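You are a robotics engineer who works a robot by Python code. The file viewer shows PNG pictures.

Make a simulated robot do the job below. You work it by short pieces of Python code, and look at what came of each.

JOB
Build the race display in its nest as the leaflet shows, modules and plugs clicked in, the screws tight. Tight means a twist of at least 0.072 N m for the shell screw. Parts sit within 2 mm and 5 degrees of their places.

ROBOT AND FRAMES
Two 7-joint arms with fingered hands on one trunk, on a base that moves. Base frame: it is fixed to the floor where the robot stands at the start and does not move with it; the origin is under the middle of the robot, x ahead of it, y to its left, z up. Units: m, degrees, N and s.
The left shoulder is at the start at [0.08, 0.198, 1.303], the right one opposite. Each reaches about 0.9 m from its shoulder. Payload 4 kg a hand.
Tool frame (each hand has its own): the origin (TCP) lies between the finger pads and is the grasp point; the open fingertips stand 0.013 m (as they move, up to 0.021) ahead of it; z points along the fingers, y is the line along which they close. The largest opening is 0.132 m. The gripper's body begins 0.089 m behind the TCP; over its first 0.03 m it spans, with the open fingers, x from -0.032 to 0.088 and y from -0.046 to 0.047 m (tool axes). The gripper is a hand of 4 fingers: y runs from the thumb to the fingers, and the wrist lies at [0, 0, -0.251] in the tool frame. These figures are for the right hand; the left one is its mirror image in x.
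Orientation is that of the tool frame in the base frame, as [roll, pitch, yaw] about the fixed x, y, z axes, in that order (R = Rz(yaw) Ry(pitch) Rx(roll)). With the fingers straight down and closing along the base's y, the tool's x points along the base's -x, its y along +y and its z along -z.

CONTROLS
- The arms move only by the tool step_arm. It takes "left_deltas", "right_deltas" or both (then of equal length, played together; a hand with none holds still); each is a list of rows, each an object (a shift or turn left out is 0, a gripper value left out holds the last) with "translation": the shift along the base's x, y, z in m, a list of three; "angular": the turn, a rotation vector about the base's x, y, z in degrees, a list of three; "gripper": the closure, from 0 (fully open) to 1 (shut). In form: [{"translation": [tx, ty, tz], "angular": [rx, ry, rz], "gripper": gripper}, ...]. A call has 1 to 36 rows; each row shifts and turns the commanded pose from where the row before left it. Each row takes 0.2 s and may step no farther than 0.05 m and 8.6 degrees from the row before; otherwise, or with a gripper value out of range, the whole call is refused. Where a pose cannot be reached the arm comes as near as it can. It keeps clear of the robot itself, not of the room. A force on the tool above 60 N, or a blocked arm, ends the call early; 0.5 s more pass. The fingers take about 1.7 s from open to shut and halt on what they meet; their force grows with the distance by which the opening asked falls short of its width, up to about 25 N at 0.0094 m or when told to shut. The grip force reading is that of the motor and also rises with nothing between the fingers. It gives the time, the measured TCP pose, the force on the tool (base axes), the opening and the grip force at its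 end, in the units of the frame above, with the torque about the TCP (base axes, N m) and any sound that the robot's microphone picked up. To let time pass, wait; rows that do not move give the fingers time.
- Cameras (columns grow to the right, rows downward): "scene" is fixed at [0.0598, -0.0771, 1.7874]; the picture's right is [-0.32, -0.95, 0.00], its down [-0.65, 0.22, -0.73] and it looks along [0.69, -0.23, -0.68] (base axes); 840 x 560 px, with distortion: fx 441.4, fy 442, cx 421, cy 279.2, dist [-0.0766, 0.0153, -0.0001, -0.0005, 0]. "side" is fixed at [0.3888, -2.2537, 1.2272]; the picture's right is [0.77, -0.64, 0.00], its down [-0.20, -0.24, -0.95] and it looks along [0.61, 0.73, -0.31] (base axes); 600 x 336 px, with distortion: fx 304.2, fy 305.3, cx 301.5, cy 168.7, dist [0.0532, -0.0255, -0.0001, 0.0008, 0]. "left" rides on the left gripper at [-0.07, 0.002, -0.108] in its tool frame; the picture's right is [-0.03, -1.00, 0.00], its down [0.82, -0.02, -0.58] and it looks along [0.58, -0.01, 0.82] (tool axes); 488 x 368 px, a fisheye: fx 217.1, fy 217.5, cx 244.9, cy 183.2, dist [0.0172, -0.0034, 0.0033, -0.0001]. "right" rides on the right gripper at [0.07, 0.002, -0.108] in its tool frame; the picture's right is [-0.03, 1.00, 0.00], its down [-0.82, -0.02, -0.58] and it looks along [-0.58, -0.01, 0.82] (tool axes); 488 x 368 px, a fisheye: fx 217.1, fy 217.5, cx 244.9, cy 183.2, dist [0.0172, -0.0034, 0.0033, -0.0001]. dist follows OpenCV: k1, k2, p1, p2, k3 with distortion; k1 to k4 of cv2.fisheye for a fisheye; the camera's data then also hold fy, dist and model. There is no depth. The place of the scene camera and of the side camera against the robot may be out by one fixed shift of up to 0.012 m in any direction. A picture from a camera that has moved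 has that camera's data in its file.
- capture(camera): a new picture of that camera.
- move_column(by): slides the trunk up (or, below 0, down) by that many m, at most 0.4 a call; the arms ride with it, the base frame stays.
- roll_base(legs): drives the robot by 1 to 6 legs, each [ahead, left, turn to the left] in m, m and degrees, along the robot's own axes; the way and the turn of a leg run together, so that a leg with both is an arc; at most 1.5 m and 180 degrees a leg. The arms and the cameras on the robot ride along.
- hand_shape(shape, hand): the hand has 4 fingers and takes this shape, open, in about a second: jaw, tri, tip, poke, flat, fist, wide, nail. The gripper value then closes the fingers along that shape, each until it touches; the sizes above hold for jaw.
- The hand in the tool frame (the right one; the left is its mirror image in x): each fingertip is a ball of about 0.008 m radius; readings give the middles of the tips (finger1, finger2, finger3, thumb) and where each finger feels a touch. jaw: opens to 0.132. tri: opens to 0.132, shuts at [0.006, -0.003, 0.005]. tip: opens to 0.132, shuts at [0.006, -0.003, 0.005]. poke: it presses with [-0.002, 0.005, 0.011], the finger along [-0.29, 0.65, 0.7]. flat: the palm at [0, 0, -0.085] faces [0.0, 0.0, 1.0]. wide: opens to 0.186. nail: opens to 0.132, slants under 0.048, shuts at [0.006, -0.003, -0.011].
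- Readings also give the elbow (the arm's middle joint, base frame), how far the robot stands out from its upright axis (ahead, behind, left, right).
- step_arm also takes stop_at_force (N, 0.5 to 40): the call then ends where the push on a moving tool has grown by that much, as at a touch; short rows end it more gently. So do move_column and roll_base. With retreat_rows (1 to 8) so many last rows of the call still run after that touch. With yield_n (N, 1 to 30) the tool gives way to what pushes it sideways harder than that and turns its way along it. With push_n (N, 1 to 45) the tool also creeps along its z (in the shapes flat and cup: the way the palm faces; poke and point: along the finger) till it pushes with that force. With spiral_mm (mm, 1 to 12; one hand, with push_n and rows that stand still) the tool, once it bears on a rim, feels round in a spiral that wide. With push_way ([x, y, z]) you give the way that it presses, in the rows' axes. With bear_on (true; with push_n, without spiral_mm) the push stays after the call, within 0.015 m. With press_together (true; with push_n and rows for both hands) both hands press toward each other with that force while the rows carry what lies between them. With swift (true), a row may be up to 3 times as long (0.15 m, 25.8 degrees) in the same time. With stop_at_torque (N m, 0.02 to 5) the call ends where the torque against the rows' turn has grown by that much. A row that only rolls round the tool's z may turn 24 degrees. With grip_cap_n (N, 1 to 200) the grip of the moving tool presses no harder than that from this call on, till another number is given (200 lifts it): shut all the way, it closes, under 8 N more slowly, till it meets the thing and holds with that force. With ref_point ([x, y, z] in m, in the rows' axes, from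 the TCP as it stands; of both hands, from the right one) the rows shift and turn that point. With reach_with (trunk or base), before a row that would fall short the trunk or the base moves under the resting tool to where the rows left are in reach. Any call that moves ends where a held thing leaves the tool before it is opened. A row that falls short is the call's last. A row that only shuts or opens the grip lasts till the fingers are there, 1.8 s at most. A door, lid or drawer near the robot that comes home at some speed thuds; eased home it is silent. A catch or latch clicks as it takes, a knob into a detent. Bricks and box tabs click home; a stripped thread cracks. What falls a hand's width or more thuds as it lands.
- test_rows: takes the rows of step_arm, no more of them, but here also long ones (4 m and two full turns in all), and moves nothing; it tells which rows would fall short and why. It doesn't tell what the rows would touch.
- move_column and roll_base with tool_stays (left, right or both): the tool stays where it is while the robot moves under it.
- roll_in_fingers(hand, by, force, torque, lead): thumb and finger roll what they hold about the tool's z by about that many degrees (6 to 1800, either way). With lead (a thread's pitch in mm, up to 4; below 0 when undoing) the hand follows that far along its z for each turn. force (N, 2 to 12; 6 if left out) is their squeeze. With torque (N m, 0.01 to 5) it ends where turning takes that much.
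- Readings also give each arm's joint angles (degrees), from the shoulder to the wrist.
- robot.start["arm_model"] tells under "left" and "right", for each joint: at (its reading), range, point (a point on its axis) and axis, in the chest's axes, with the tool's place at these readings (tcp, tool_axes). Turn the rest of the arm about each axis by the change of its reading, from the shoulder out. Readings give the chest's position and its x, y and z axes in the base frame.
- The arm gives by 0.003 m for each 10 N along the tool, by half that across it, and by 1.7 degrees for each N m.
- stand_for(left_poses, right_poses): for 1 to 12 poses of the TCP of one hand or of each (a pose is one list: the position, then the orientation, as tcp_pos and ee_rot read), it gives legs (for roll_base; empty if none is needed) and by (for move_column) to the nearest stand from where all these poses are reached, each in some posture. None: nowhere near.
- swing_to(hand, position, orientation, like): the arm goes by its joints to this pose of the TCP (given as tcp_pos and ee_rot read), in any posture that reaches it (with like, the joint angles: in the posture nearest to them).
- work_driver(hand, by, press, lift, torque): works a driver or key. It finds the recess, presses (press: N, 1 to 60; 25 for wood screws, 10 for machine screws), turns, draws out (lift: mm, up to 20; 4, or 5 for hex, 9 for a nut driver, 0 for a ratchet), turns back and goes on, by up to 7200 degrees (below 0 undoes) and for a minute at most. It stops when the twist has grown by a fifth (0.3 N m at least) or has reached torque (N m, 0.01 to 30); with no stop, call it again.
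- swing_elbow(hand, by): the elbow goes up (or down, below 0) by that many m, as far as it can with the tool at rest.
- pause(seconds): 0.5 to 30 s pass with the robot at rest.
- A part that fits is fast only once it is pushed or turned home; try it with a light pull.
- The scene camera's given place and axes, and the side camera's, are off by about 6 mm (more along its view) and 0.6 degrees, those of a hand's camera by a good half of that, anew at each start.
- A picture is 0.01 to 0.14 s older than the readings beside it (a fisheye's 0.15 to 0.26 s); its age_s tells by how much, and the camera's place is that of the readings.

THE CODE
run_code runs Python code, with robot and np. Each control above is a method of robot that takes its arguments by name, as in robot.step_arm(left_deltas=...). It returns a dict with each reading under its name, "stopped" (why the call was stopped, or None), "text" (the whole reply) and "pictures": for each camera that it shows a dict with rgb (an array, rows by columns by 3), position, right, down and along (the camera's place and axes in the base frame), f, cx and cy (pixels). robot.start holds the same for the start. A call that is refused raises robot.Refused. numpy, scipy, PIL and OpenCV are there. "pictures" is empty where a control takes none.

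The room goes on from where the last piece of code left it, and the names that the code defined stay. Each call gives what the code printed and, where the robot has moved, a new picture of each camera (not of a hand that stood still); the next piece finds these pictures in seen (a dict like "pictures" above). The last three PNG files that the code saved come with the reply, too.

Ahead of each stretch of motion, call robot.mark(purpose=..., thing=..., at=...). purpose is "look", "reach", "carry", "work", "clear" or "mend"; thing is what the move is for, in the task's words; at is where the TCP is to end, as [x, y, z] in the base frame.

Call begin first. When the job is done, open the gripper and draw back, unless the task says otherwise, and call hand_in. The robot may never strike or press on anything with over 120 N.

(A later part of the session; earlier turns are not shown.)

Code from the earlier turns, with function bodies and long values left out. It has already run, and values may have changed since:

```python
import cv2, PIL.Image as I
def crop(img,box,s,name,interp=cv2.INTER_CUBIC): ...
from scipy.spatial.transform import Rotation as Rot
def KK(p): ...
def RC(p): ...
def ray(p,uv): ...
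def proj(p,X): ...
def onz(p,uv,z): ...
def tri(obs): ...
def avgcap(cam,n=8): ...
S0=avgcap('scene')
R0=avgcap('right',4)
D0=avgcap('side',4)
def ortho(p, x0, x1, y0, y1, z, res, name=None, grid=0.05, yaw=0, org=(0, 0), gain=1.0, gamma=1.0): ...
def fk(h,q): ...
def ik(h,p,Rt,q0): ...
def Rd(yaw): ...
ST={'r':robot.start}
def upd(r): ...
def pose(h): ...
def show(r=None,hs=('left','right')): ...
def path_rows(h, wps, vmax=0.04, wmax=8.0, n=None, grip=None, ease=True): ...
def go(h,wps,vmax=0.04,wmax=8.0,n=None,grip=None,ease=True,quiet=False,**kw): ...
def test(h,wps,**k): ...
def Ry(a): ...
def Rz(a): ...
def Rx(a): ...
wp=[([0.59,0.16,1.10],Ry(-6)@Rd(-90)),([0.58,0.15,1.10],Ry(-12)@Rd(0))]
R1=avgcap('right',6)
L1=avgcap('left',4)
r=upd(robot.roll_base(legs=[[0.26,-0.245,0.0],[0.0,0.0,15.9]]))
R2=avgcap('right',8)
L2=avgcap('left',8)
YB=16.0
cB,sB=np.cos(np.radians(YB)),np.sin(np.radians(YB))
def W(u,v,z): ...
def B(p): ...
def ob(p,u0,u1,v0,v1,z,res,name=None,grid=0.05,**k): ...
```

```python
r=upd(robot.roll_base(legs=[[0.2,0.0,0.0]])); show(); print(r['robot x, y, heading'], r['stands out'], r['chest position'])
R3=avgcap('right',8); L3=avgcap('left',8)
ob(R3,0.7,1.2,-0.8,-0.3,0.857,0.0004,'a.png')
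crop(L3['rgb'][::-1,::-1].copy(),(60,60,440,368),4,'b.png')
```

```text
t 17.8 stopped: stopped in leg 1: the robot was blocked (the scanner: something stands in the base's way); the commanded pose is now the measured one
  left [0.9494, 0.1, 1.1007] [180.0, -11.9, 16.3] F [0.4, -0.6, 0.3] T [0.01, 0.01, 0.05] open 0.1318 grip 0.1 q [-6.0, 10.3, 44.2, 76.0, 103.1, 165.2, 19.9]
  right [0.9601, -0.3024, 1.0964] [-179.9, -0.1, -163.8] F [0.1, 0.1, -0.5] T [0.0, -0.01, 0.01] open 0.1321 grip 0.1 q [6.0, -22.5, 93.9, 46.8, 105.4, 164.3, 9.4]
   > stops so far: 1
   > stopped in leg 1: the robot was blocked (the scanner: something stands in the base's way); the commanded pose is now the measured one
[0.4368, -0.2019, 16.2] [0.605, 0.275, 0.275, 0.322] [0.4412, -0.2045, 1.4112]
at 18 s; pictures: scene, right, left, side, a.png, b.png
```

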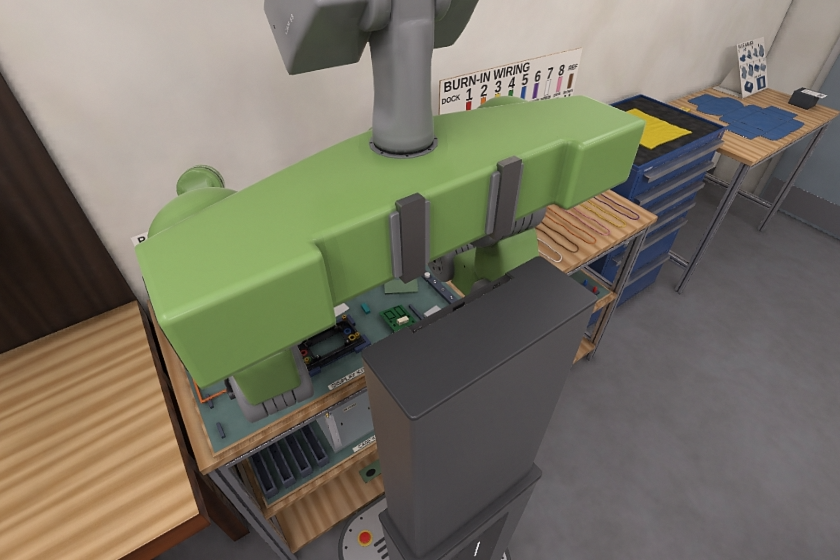

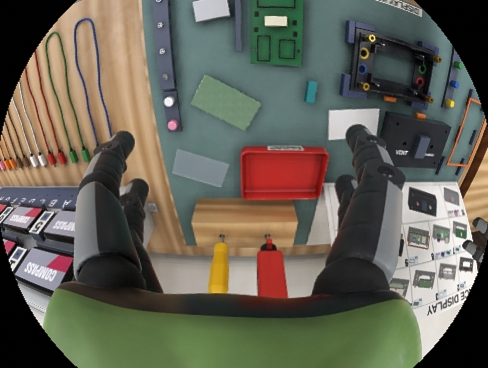

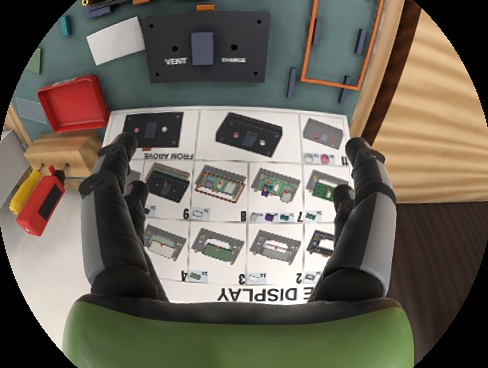

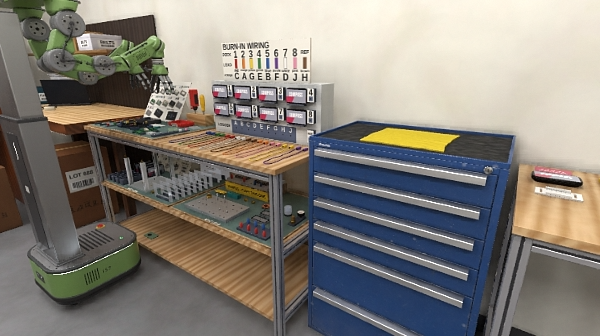

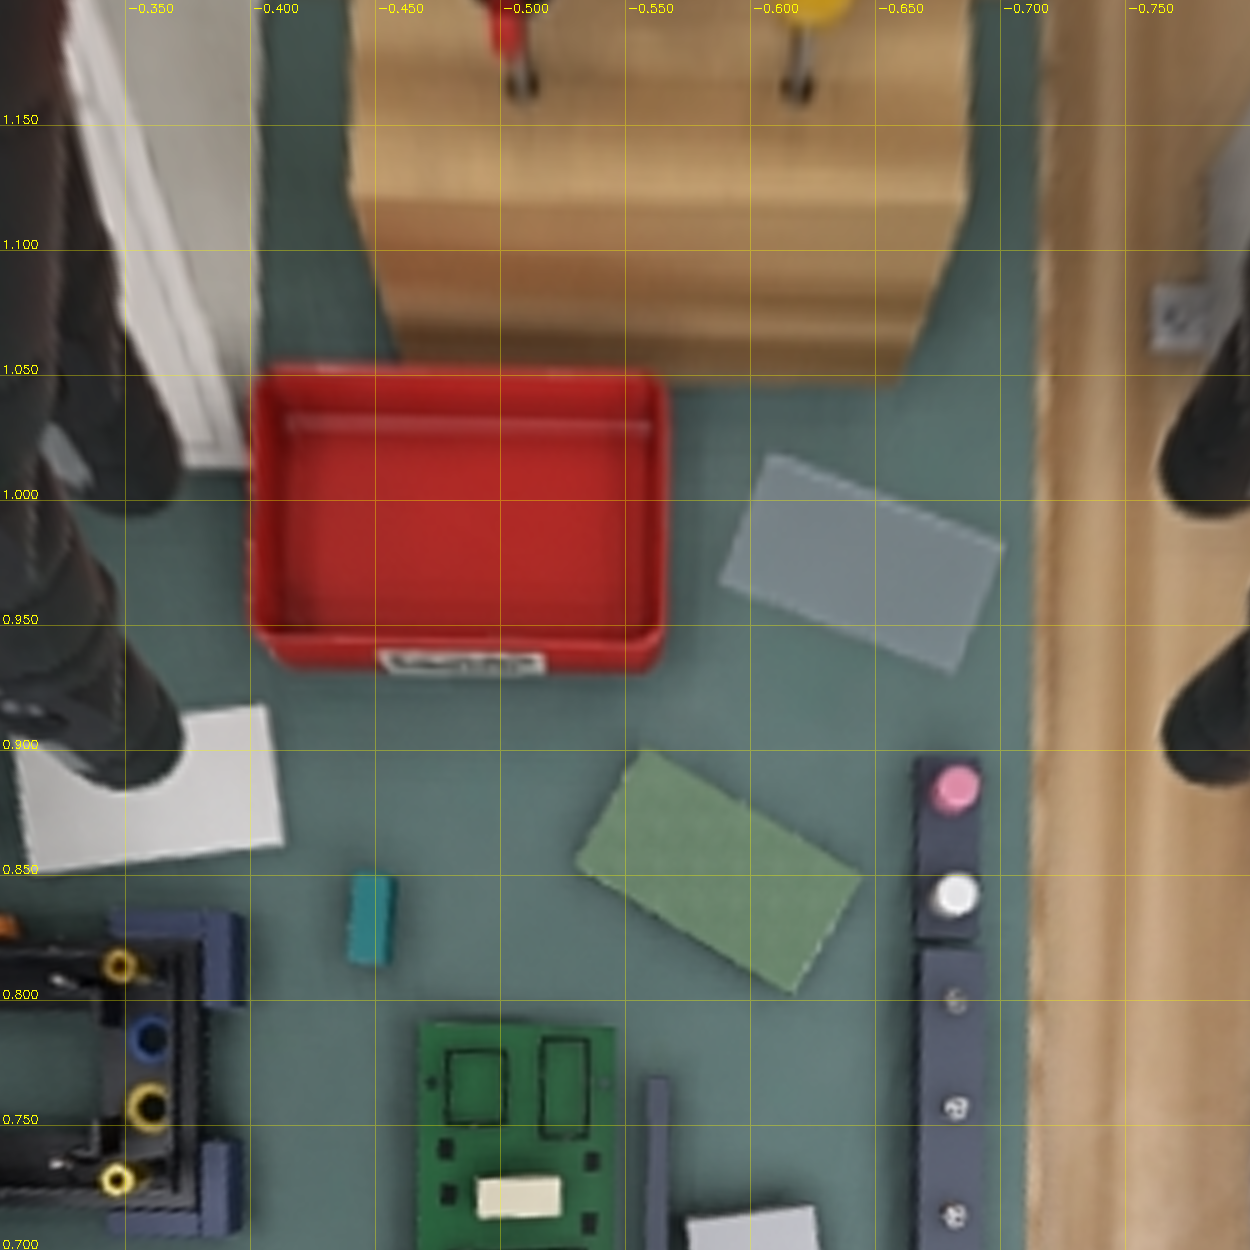

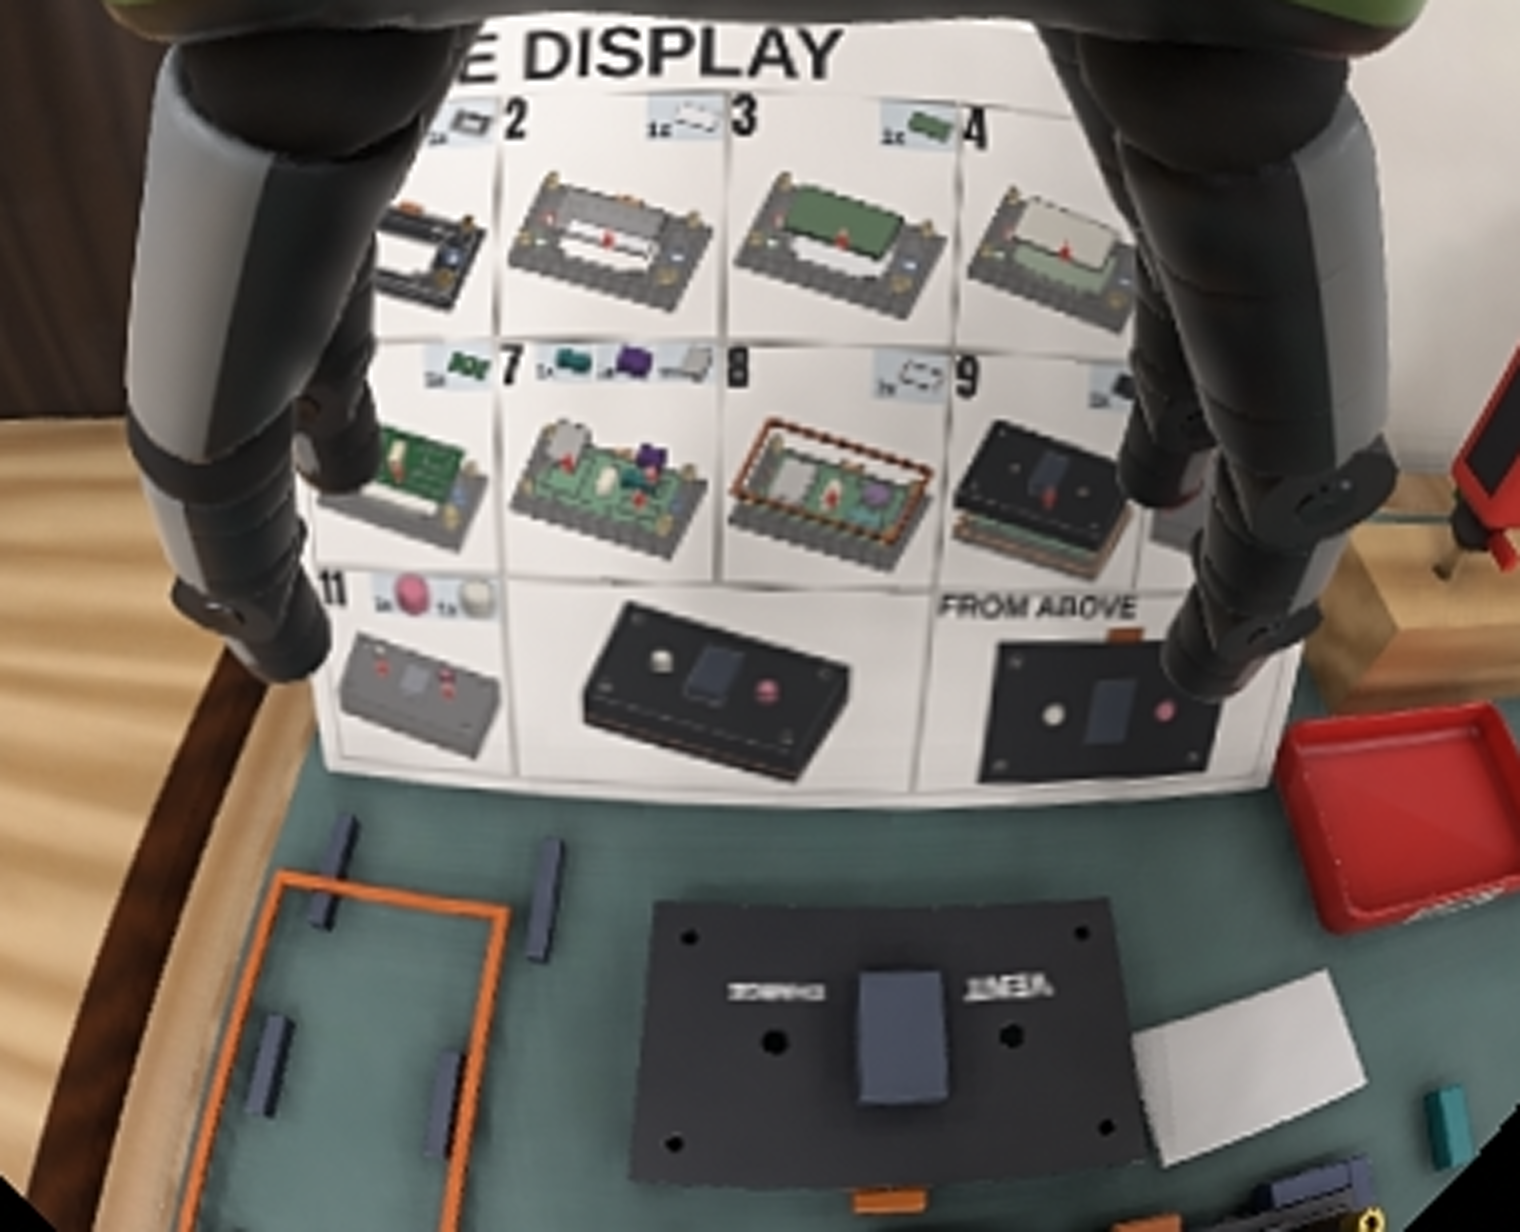

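```python
def enh(img,g=0.5,gain=1.0): return np.clip(255*(img/255.*gain)**g,0,255).astype(np.uint8)
def tile(ims,name,cols=2):
    h=max(i.shape[0] for i in ims); w=max(i.shape[1] for i in ims); rows=(len(ims)+cols-1)//cols
    T=np.zeros((h*rows,w*cols,3),np.uint8)
    for k,i in enumerate(ims): T[k//cols*h:k//cols*h+i.shape[0],k%cols*w:k%cols*w+i.shape[1]]=i
    I.fromarray(T).save(name)
def cz(p,box,s,g=1.0,flip=False):
    x0,y0,x1,y1=box; c=cv2.resize(p['rgb'][y0:y1,x0:x1],None,fx=s,fy=s,interpolation=cv2.INTER_CUBIC)
    if flip: c=c[::-1,::-1]
    return enh(c,g)
tile([cz(L3,(160,30,250,70),8,0.5),cz(L2,(165,125,255,165),8,0.5),cz(R0,(160,265,250,305),8,0.7),cz(R1,(185,220,275,275),8,0.7),cz(D0,(120,115,180,140),12,0.7),cz(S0,(370,295,450,350),8,0.7),cz(L2,(10,25,100,125),5,0.7),cz(L1,(300,150,488,300),3.4,0.7)],'a.png')
crop(L3['rgb'][::-1,::-1].copy(),(170,135,300,210),11,'b.png')
I.fromarray(cv2.resize(L1['rgb'][::-1,::-1],None,fx=3,fy=3,interpolation=cv2.INTER_CUBIC)).save('c.png')
```

```text
at 18 s; pictures: b.png, c.png
```

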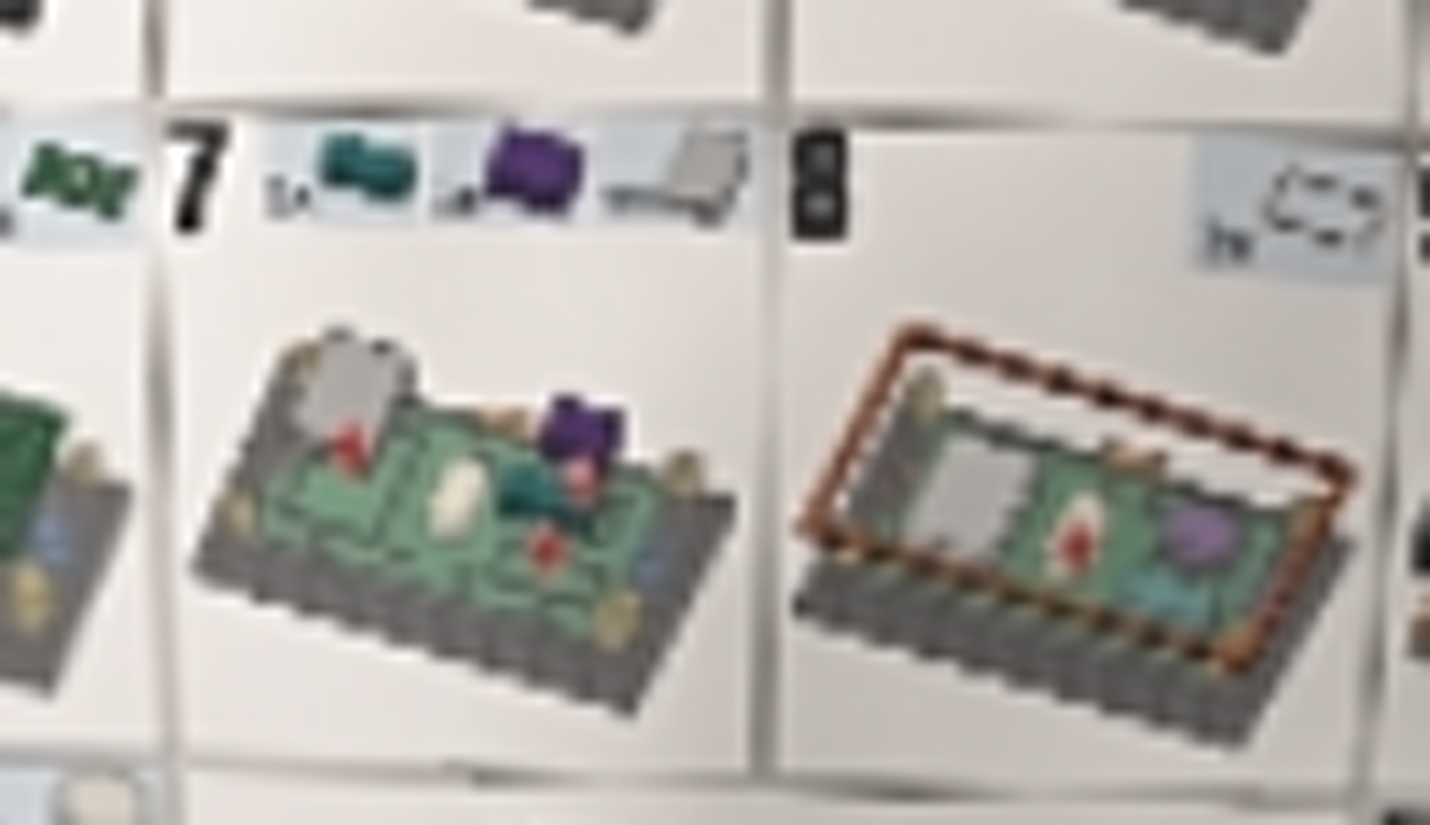

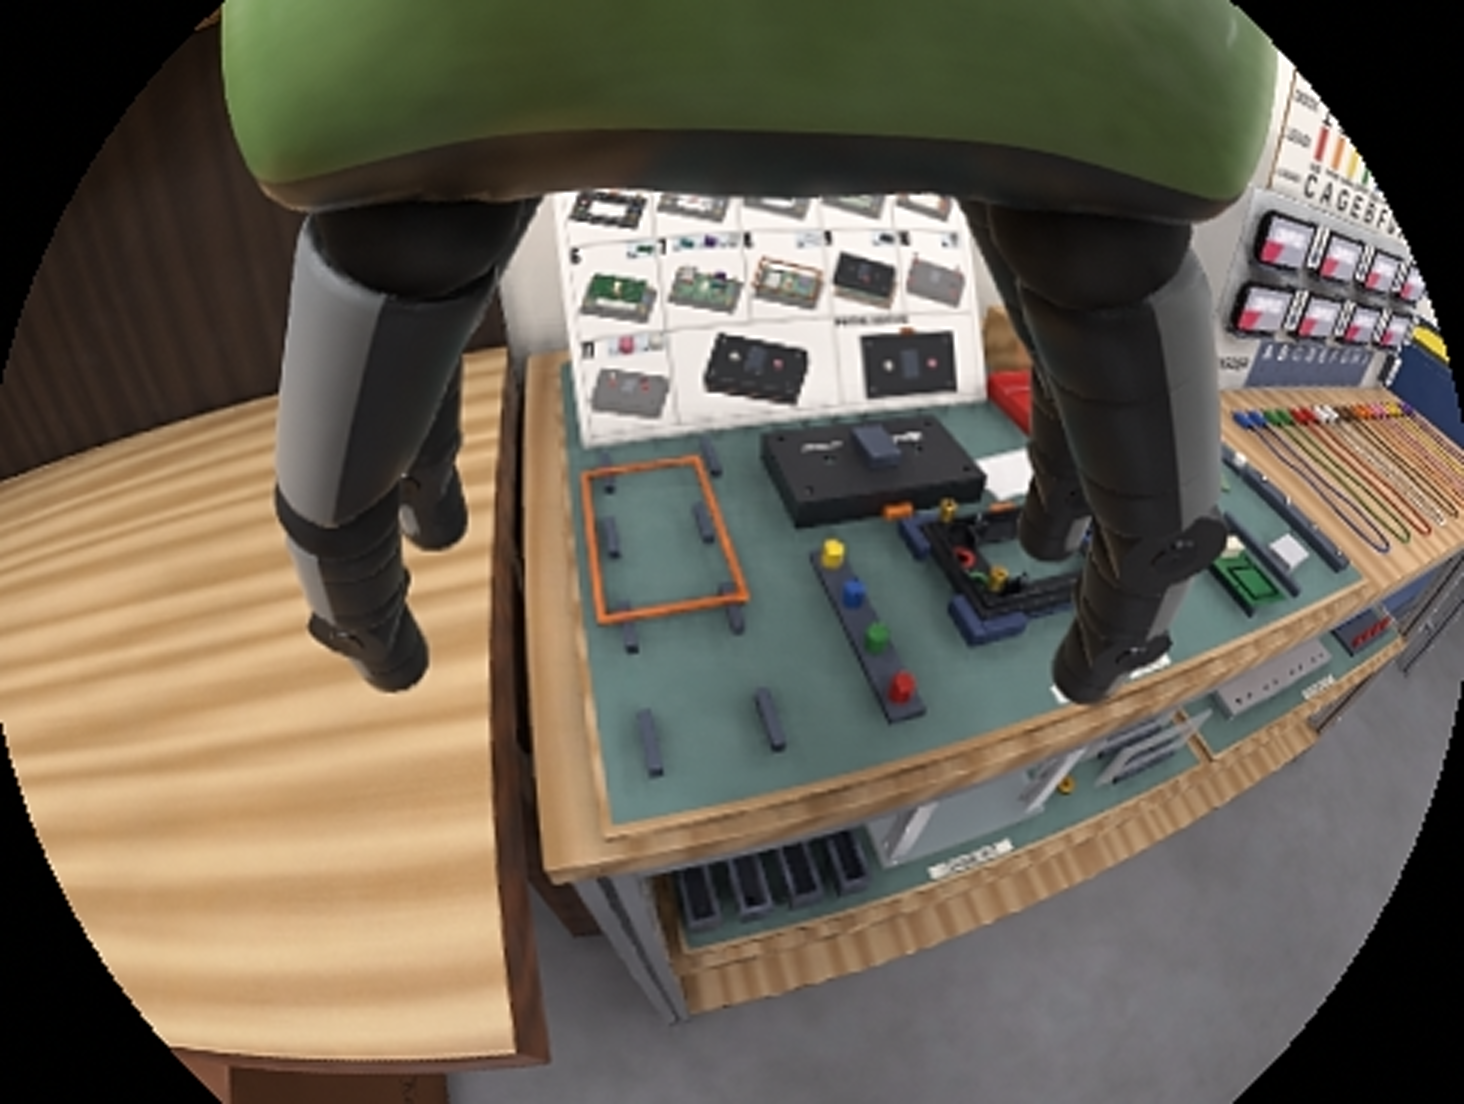

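View /workdir/runs/start0/a.png

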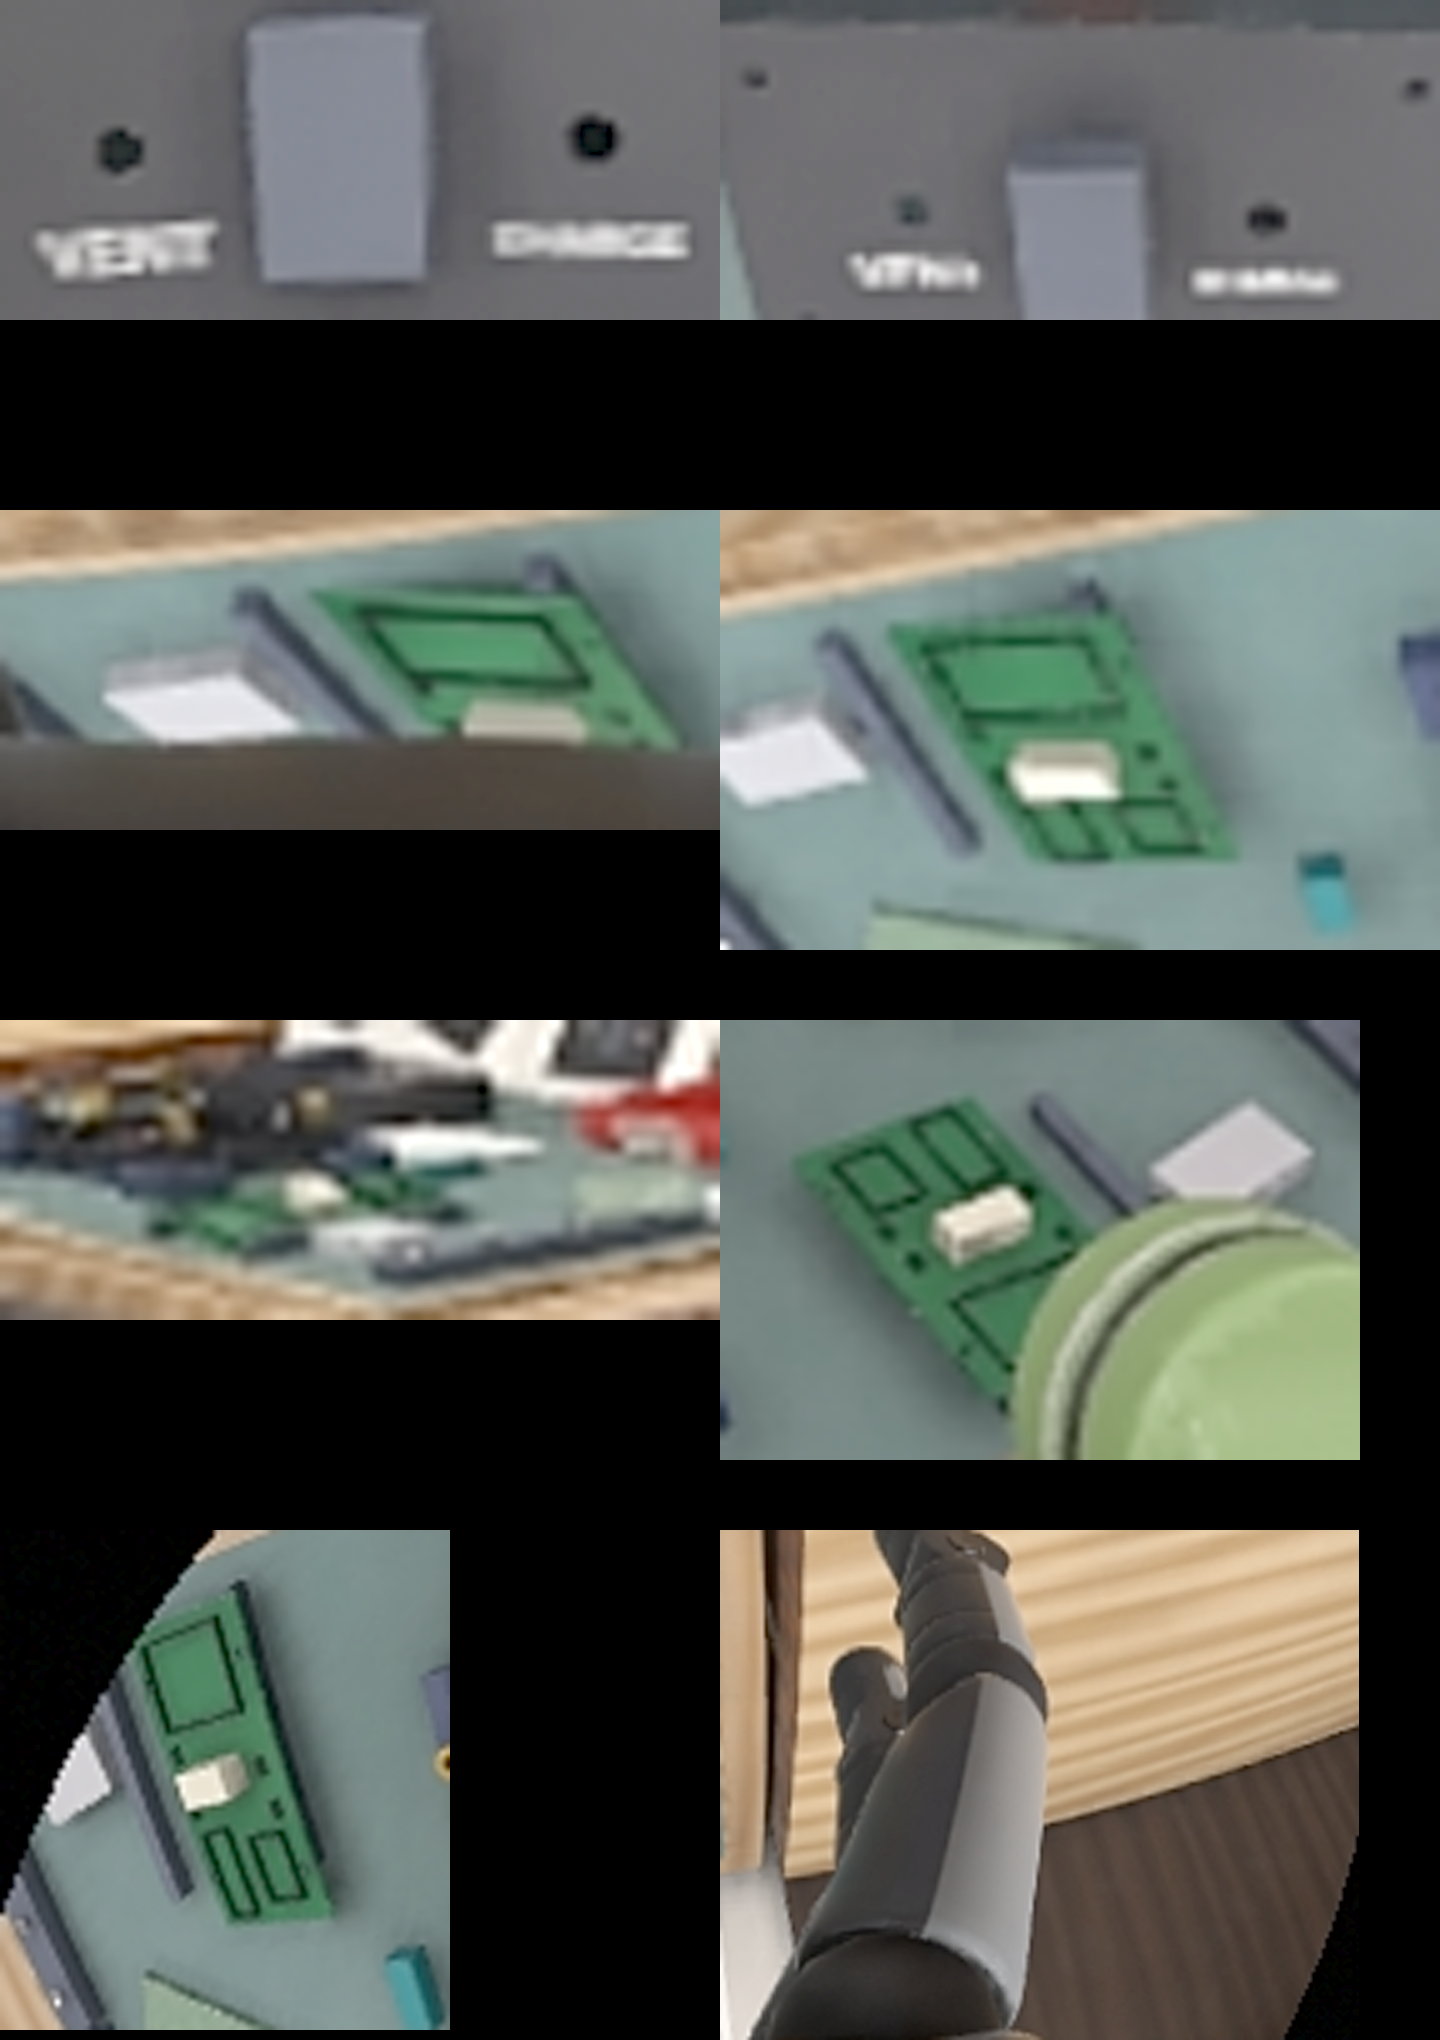

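```python
def Rb(a): return Rd(YB+a)   # tool x points along bench-frame angle a
def tips(h): return np.array(ST['r'][h+'_fingertips'])
robot.mark(purpose='reach',thing='glass (step 2)',at=W(0.975,-0.645,0.865).tolist())
r=upd(robot.hand_shape(shape='nail',hand='right')); print(r['text'])
wp=[(W(0.90,-0.60,1.02),Rb(-140)),(W(0.955,-0.640,0.96),Rb(-111.7))]
test('right',wp+[(W(0.975,-0.645,0.865),None)],grip=0.5)
```

```text
time: 18.7
left_tcp_pos: [0.9495, 0.1, 1.1007]
left_ee_rot: [180.0, -11.9, 16.3]
left_contact_force: [0.7, -0.2, 0.4]
left_wrist_torque: [0.01, 0.01, 0.01]
left_opening: 0.1318
left_grip_force: 0.0
left_shape: jaw
left_fingertips: [[-0.0175, 0.0745, 0.0056], [0.0173, 0.0742, 0.0053], [0.0185, -0.074, 0.0057], [-0.018, -0.0742, 0.0051]]
left_joint angles: [-6.0, 10.3, 44.2, 76.0, 103.1, 165.2, 19.9]
left_elbow: [0.6429, 0.0404, 1.1763]
right_tcp_pos: [0.9601, -0.3024, 1.0964]
right_ee_rot: [-179.9, -0.1, -163.8]
right_contact_force: [-0.3, 0.3, 0.5]
right_wrist_torque: [0.02, -0.02, 0.01]
right_opening: 0.1321
right_grip_force: 0.1
right_shape: nail
right_fingertips: [[0.0184, 0.074, 0.0053], [-0.0174, 0.0742, 0.0046], [-0.0177, -0.0735, 0.0042], [0.0179, -0.0733, 0.0044]]
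right_joint angles: [6.0, -22.5, 93.9, 46.8, 105.4, 164.3, 9.4]
right_elbow: [0.6718, -0.3543, 1.2381]
trunk travel left (down, up): [-0.821, 0.019]
robot x, y, heading: [0.4369, -0.2019, 16.2]
stands out: [0.605, 0.275, 0.275, 0.322]
chest position: [0.4412, -0.2045, 1.4112]
chest axes: [[0.9604, 0.2788, -0.0023], [-0.2788, 0.9604, 0.0002], [0.0023, 0.0004, 1.0]]
stops so far: 1
12 every row is in reach
right fingertips at the last pose, as now bent (base frame): [[1.037, -0.362, 0.861], [1.04, -0.326, 0.861], [1.187, -0.341, 0.861], [1.184, -0.376, 0.861]]
at 19 s; pictures: scene, side
```

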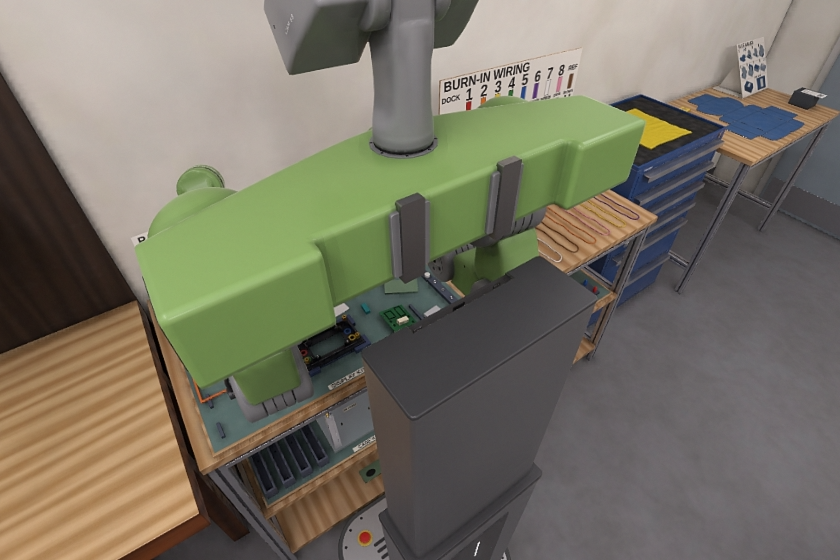

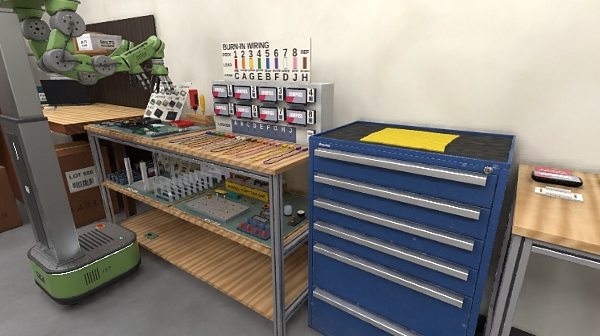

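```python
r=go('right',[(W(0.92,-0.615,1.0),Rb(-111.7))],grip=0.52)
print(tips('right'))
R4=avgcap('right',6)
ob(R4,0.78,1.12,-0.75,-0.45,0.857,0.0003,'a.png')
```

```text
t 21.7 stopped: None
  right [1.049, -0.3376, 0.9986] [179.8, 0.0, -95.9] F [-0.3, -0.5, 0.4] T [0.06, 0.03, 0.03] open 0.0632 grip 0.1 q [12.1, 1.8, 66.0, 36.4, 132.4, 131.3, -38.0]
   > right joints allow a turn about the tool's z of: [230.0, -140.0]
   > stops so far: 1
[[ 0.018   0.0386  0.0007]
 [-0.0184  0.0389 -0.0004]
 [-0.0183 -0.0383 -0.0001]
 [ 0.0182 -0.039   0.0001]]
at 22 s; pictures: scene, right, side, a.png
```

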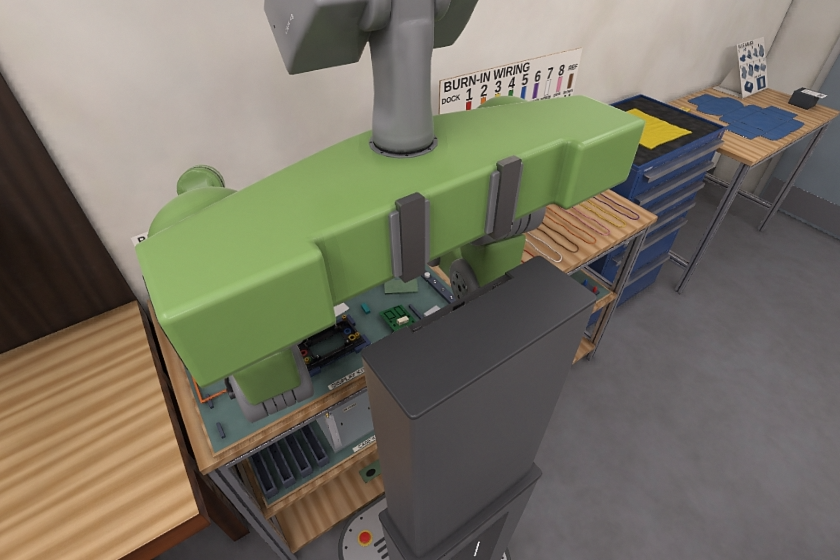

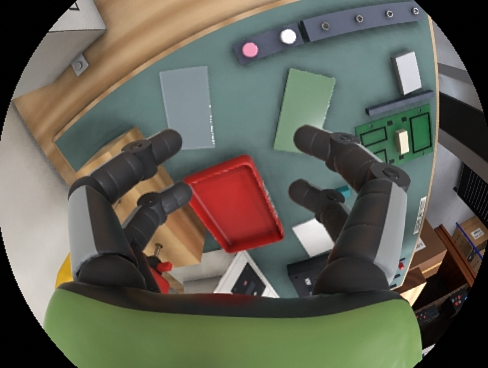

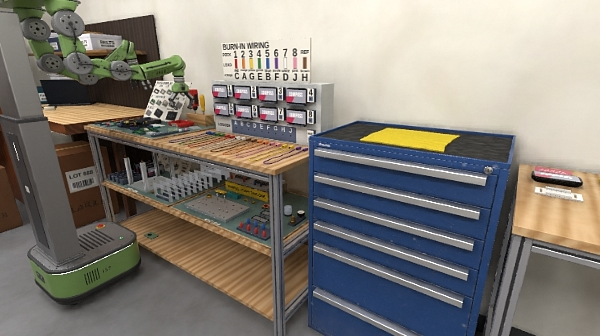

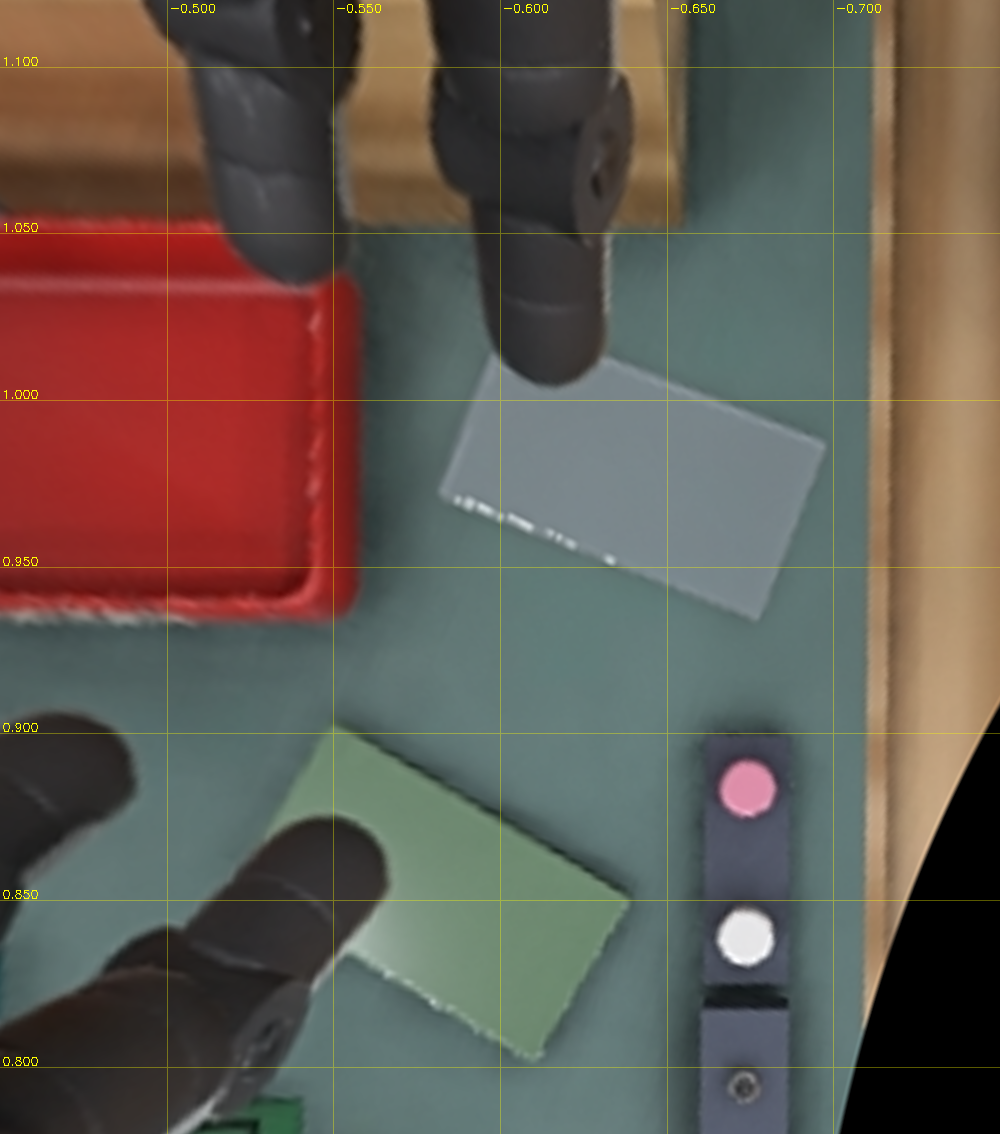

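```python
from scipy.ndimage import map_coordinates, gaussian_filter
HE={'right':np.zeros(6),'left':np.zeros(6)}   # mm and deg, in camera axes
def cor(p,he=None):
    he=HE[p['hand']] if he is None else he
    R=RC(p); q=dict(p); q['position']=p['position']+R@he[:3]*1e-3
    R2_=R@Rot.from_rotvec(he[3:6],degrees=True).as_matrix(); q['right'],q['down'],q['along']=R2_.T
    return q
def snap(h,n=6):
    rs=[robot.capture(camera=h) for i in range(n)]
    p=dict(rs[-1]['pictures'][h]); p['f32']=np.mean([q['pictures'][h]['rgb'].astype(np.float32) for q in rs],0); p['rgb']=np.clip(p['f32']+.5,0,255).astype(np.uint8)
    p['hand']=h; p['tcp'],p['Rt']=pose(h); p['tips']=tips(h); return p
def tag(p,h,tcp,rot,tp):
    p['hand']=h; p['tcp']=np.array(tcp); p['Rt']=Rot.from_euler('xyz',rot,degrees=True).as_matrix(); p['tips']=np.array(tp); p['f32']=p['rgb'].astype(np.float32)
tag(R3,'right',[0.9601,-0.3024,1.0964],[-179.9,-0.1,-163.8],robot.start['right_fingertips'])
tag(R4,'right',ST['r']['right_tcp_pos'],ST['r']['right_ee_rot'],tips('right'))
tag(L3,'left',[0.9494,0.1,1.1007],[180,-11.9,16.3],robot.start['left_fingertips'])
tag(R2,'right',[0.7846,-0.3518,1.0969],[179.9,-0.1,-163.8],robot.start['right_fingertips'])
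tag(L2,'left',[0.7733,0.0511,1.1003],[180,-12,16.5],robot.start['left_fingertips'])
for p in (R3,R4,R2,L3,L2):
    print(p['hand'],(p['position']-p['tcp'])@p['Rt'],Rot.from_matrix(p['Rt'].T@RC(p)).as_euler('xyz',degrees=True))
print(robot.capture(camera='right').keys())
def sph(c,r,cam,n=48):
    d=c-cam; D=np.linalg.norm(d); d=d/D; a=np.cross(d,[0.3,0.5,0.8]); a/=np.linalg.norm(a); b=np.cross(d,a); t=np.linspace(0,2*np.pi,n,endpoint=False)
    return c-d*r*r/D+r*np.sqrt(1-r*r/D/D)*(np.outer(np.cos(t),a)+np.outer(np.sin(t),b))
def view(p,box,s,curves=(),g=1.0,name=None,pts=(),ticks=True):
    x0,y0,x1,y1=box; im=cz(p,box,s,g).copy(); q=cor(p) if 'hand' in p else p
    cols=[(255,0,0),(0,255,0),(0,200,255),(255,255,0),(255,0,255)]
    for k,c in enumerate(curves):
        uv=(proj(q,c)-[x0,y0]+0.5)*s-0.5
        for a in uv: cv2.circle(im,(int(round(a[0]*16)),int(round(a[1]*16))),14,cols[k%5],-1,cv2.LINE_AA,4)
    for a in pts:
        a=(np.array(a)-[x0,y0]+0.5)*s-0.5; cv2.circle(im,(int(round(a[0]*16)),int(round(a[1]*16))),14,(255,255,255),-1,cv2.LINE_AA,4)
    if ticks:
        st=10 if s>=5 else 20
        for x in range((x0//st+1)*st,x1,st): X=int((x-x0+.5)*s); cv2.line(im,(X,0),(X,6),(255,255,0)); cv2.putText(im,str(x),(X-12,17),0,0.38,(255,255,0))
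        for y in range((y0//st+1)*st,y1,st): Y=int((y-y0+.5)*s); cv2.line(im,(0,Y),(6,Y),(255,255,0)); cv2.putText(im,str(y),(8,Y+4),0,0.38,(255,255,0))
    if name: I.fromarray(im).save(name)
    return im
def tipc(p): return [sph(p['tcp']+p['Rt']@t,0.008,cor(p)['position']) for t in p['tips']]
tile([view(R4,(100,105,400,235),5,tipc(R4),0.7),view(R3,(90,105,390,235),5,tipc(R3),0.7)],'a.png',1)
```

```text
right [ 0.0731  0.0022 -0.1084] [-35.2033   0.0955  91.4923]
right [ 0.07    0.0013 -0.1094] [-35.447   -0.0049  91.2871]
right [ 0.0708  0.0026 -0.1082] [-35.3455  -0.0505  91.2961]
left [-0.071   0.0022 -0.1081] [-35.3866   0.0189 -91.5381]
left [-0.0704  0.0013 -0.1081] [-35.3113  -0.0611 -91.4621]
dict_keys(['stopped', 'text', 'taken', 'pictures'])
at 22 s; pictures: a.png
```

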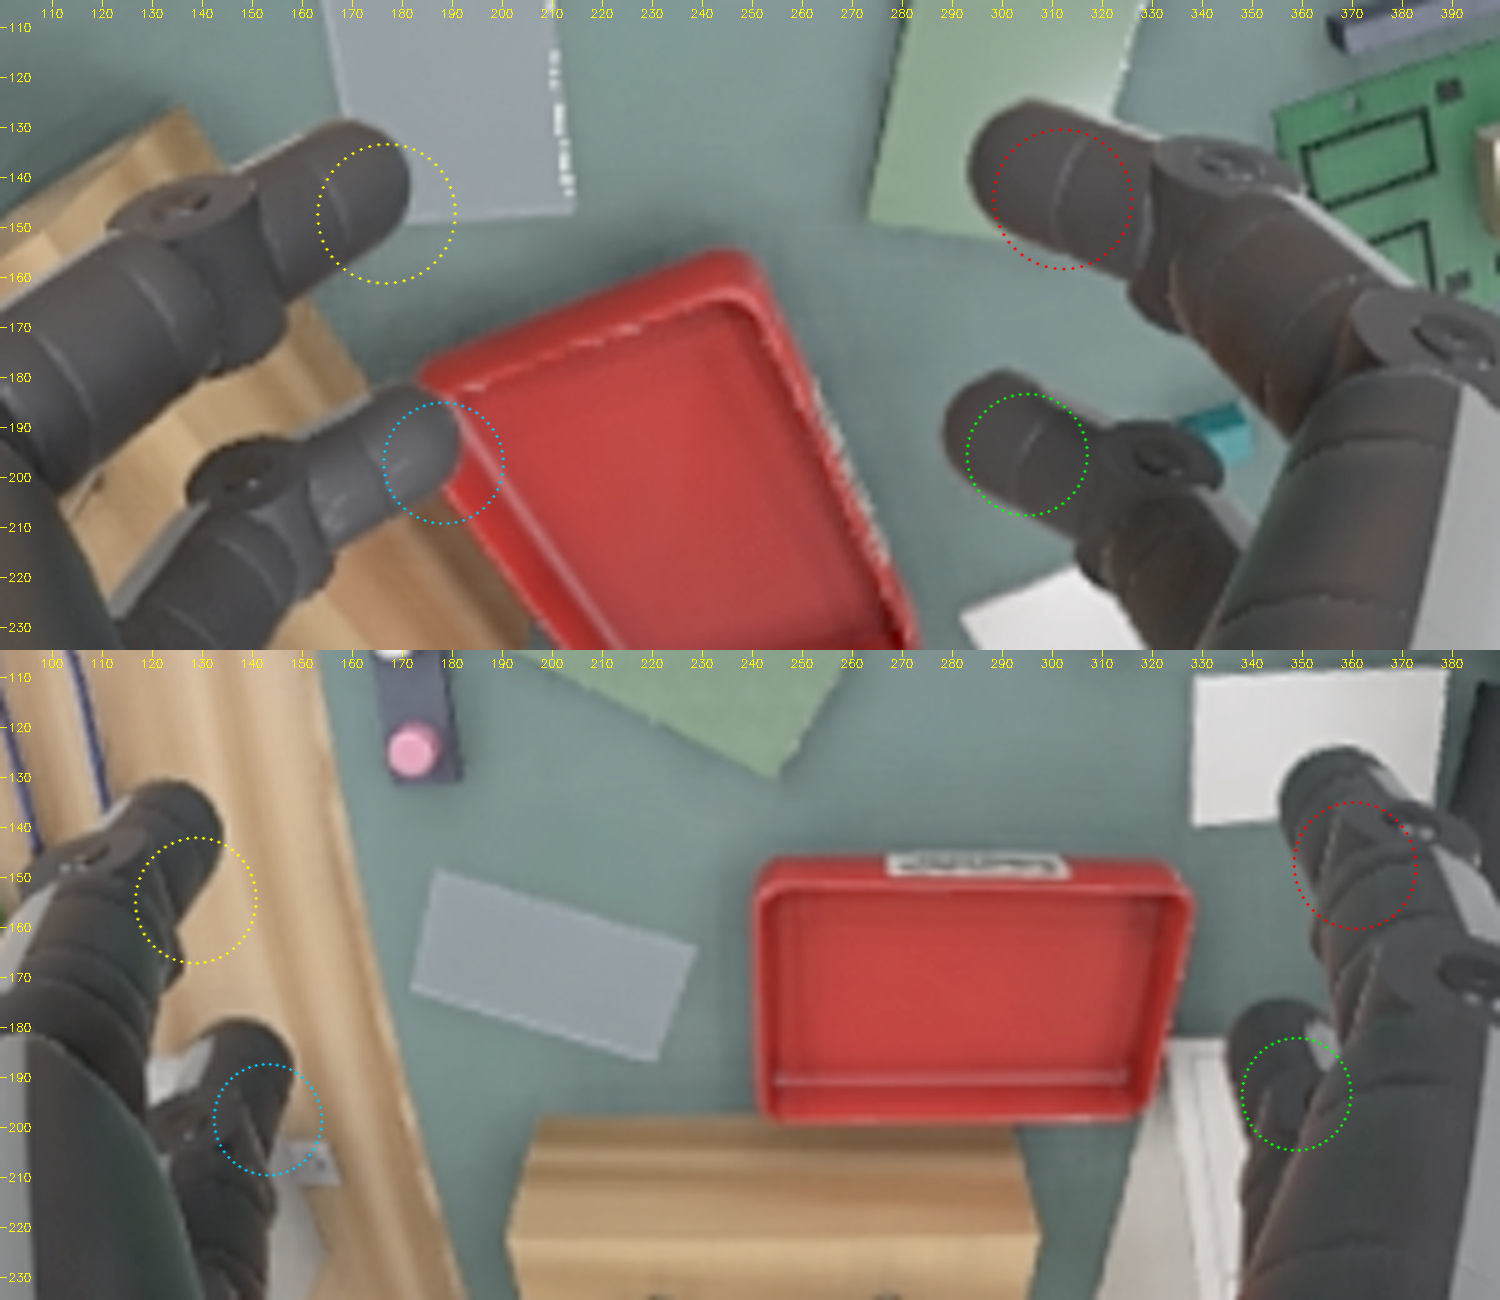

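```python
c=robot.capture(camera='right'); print(c['text'],c['taken'])
for p in (ST['r']['pictures']['right'],seen['right'],c['pictures']['right'],R4): print(p['position'],p['along'],p['right'],p['age_s'])
print(ST['r']['right_tcp_pos'], W(0.92,-0.615,1.0))
r=upd(robot.pause(seconds=0.5)); show(r); print(tips('right'), r['chest position'])
c=robot.capture(camera='right'); p=c['pictures']['right']; print(p['position'],p['along'],p['right'],p['age_s']); print((p['position']-pose('right')[0])@pose('right')[1])
```

```text
taken 
Traceback (most recent call last):
  File "code14", line 3, in <module>
    for p in (ST['r']['pictures']['right'],seen['right'],c['pictures']['right'],R4): print(p['position'],p['along'],p['right'],p['age_s'])
              ~~~~~~~~~~~~~~~~~~~^^^^^^^^^
KeyError: 'right'
at 22 s; pictures: none, as the robot has not moved
```

```python
for p in (seen['right'],c['pictures']['right'],R4): print(p['position'],p['along'],p['right'],p['age_s'])
print(ST['r']['right_tcp_pos'], W(0.92,-0.615,1.0))
r=upd(robot.pause(seconds=0.5)); show(r); print(tips('right'), r['chest position'])
c=robot.capture(camera='right'); p=c['pictures']['right']; print(p['position'],p['along'],p['right'],p['age_s']); print((p['position']-pose('right')[0])@pose('right')[1])
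```

```text
[ 1.0409 -0.4071  1.108 ] [ 0.0698  0.5757 -0.8147] [-0.9921  0.1251  0.0034] 0.22
[ 1.0409 -0.4071  1.108 ] [ 0.0698  0.5757 -0.8147] [-0.9921  0.1251  0.0034] 0.22
[ 1.0409 -0.4071  1.108 ] [ 0.0698  0.5757 -0.8147] [-0.9921  0.1251  0.0034] 0.22
[1.049, -0.3376, 0.9986] [ 1.0539 -0.3376  1.    ]
t 22.2 stopped: None
  left [0.9496, 0.0999, 1.1006] [180.0, -11.9, 16.3] F [-0.1, 0.0, -0.4] T [0.01, 0.01, 0.02] open 0.1318 grip 0.0 q [-6.0, 10.1, 44.3, 76.0, 103.1, 165.3, 19.9]
  right [1.0487, -0.3376, 0.9985] [179.7, 0.0, -95.9] F [0.6, -0.1, -0.6] T [0.0, 0.04, -0.03] open 0.0632 grip 0.1 q [12.1, 1.8, 65.9, 36.3, 132.4, 131.3, -38.0]
   > stops so far: 1
[[ 0.018   0.0386  0.0007]
 [-0.0184  0.0389 -0.0004]
 [-0.0183 -0.0383 -0.0001]
 [ 0.0182 -0.039   0.0001]] [0.4415, -0.2047, 1.4103]
[ 1.0407 -0.4071  1.1079] [ 0.0697  0.5756 -0.8147] [-0.9921  0.1254  0.0038] 0.229
[ 0.07    0.0014 -0.1094]
at 22 s; pictures: scene, side
```

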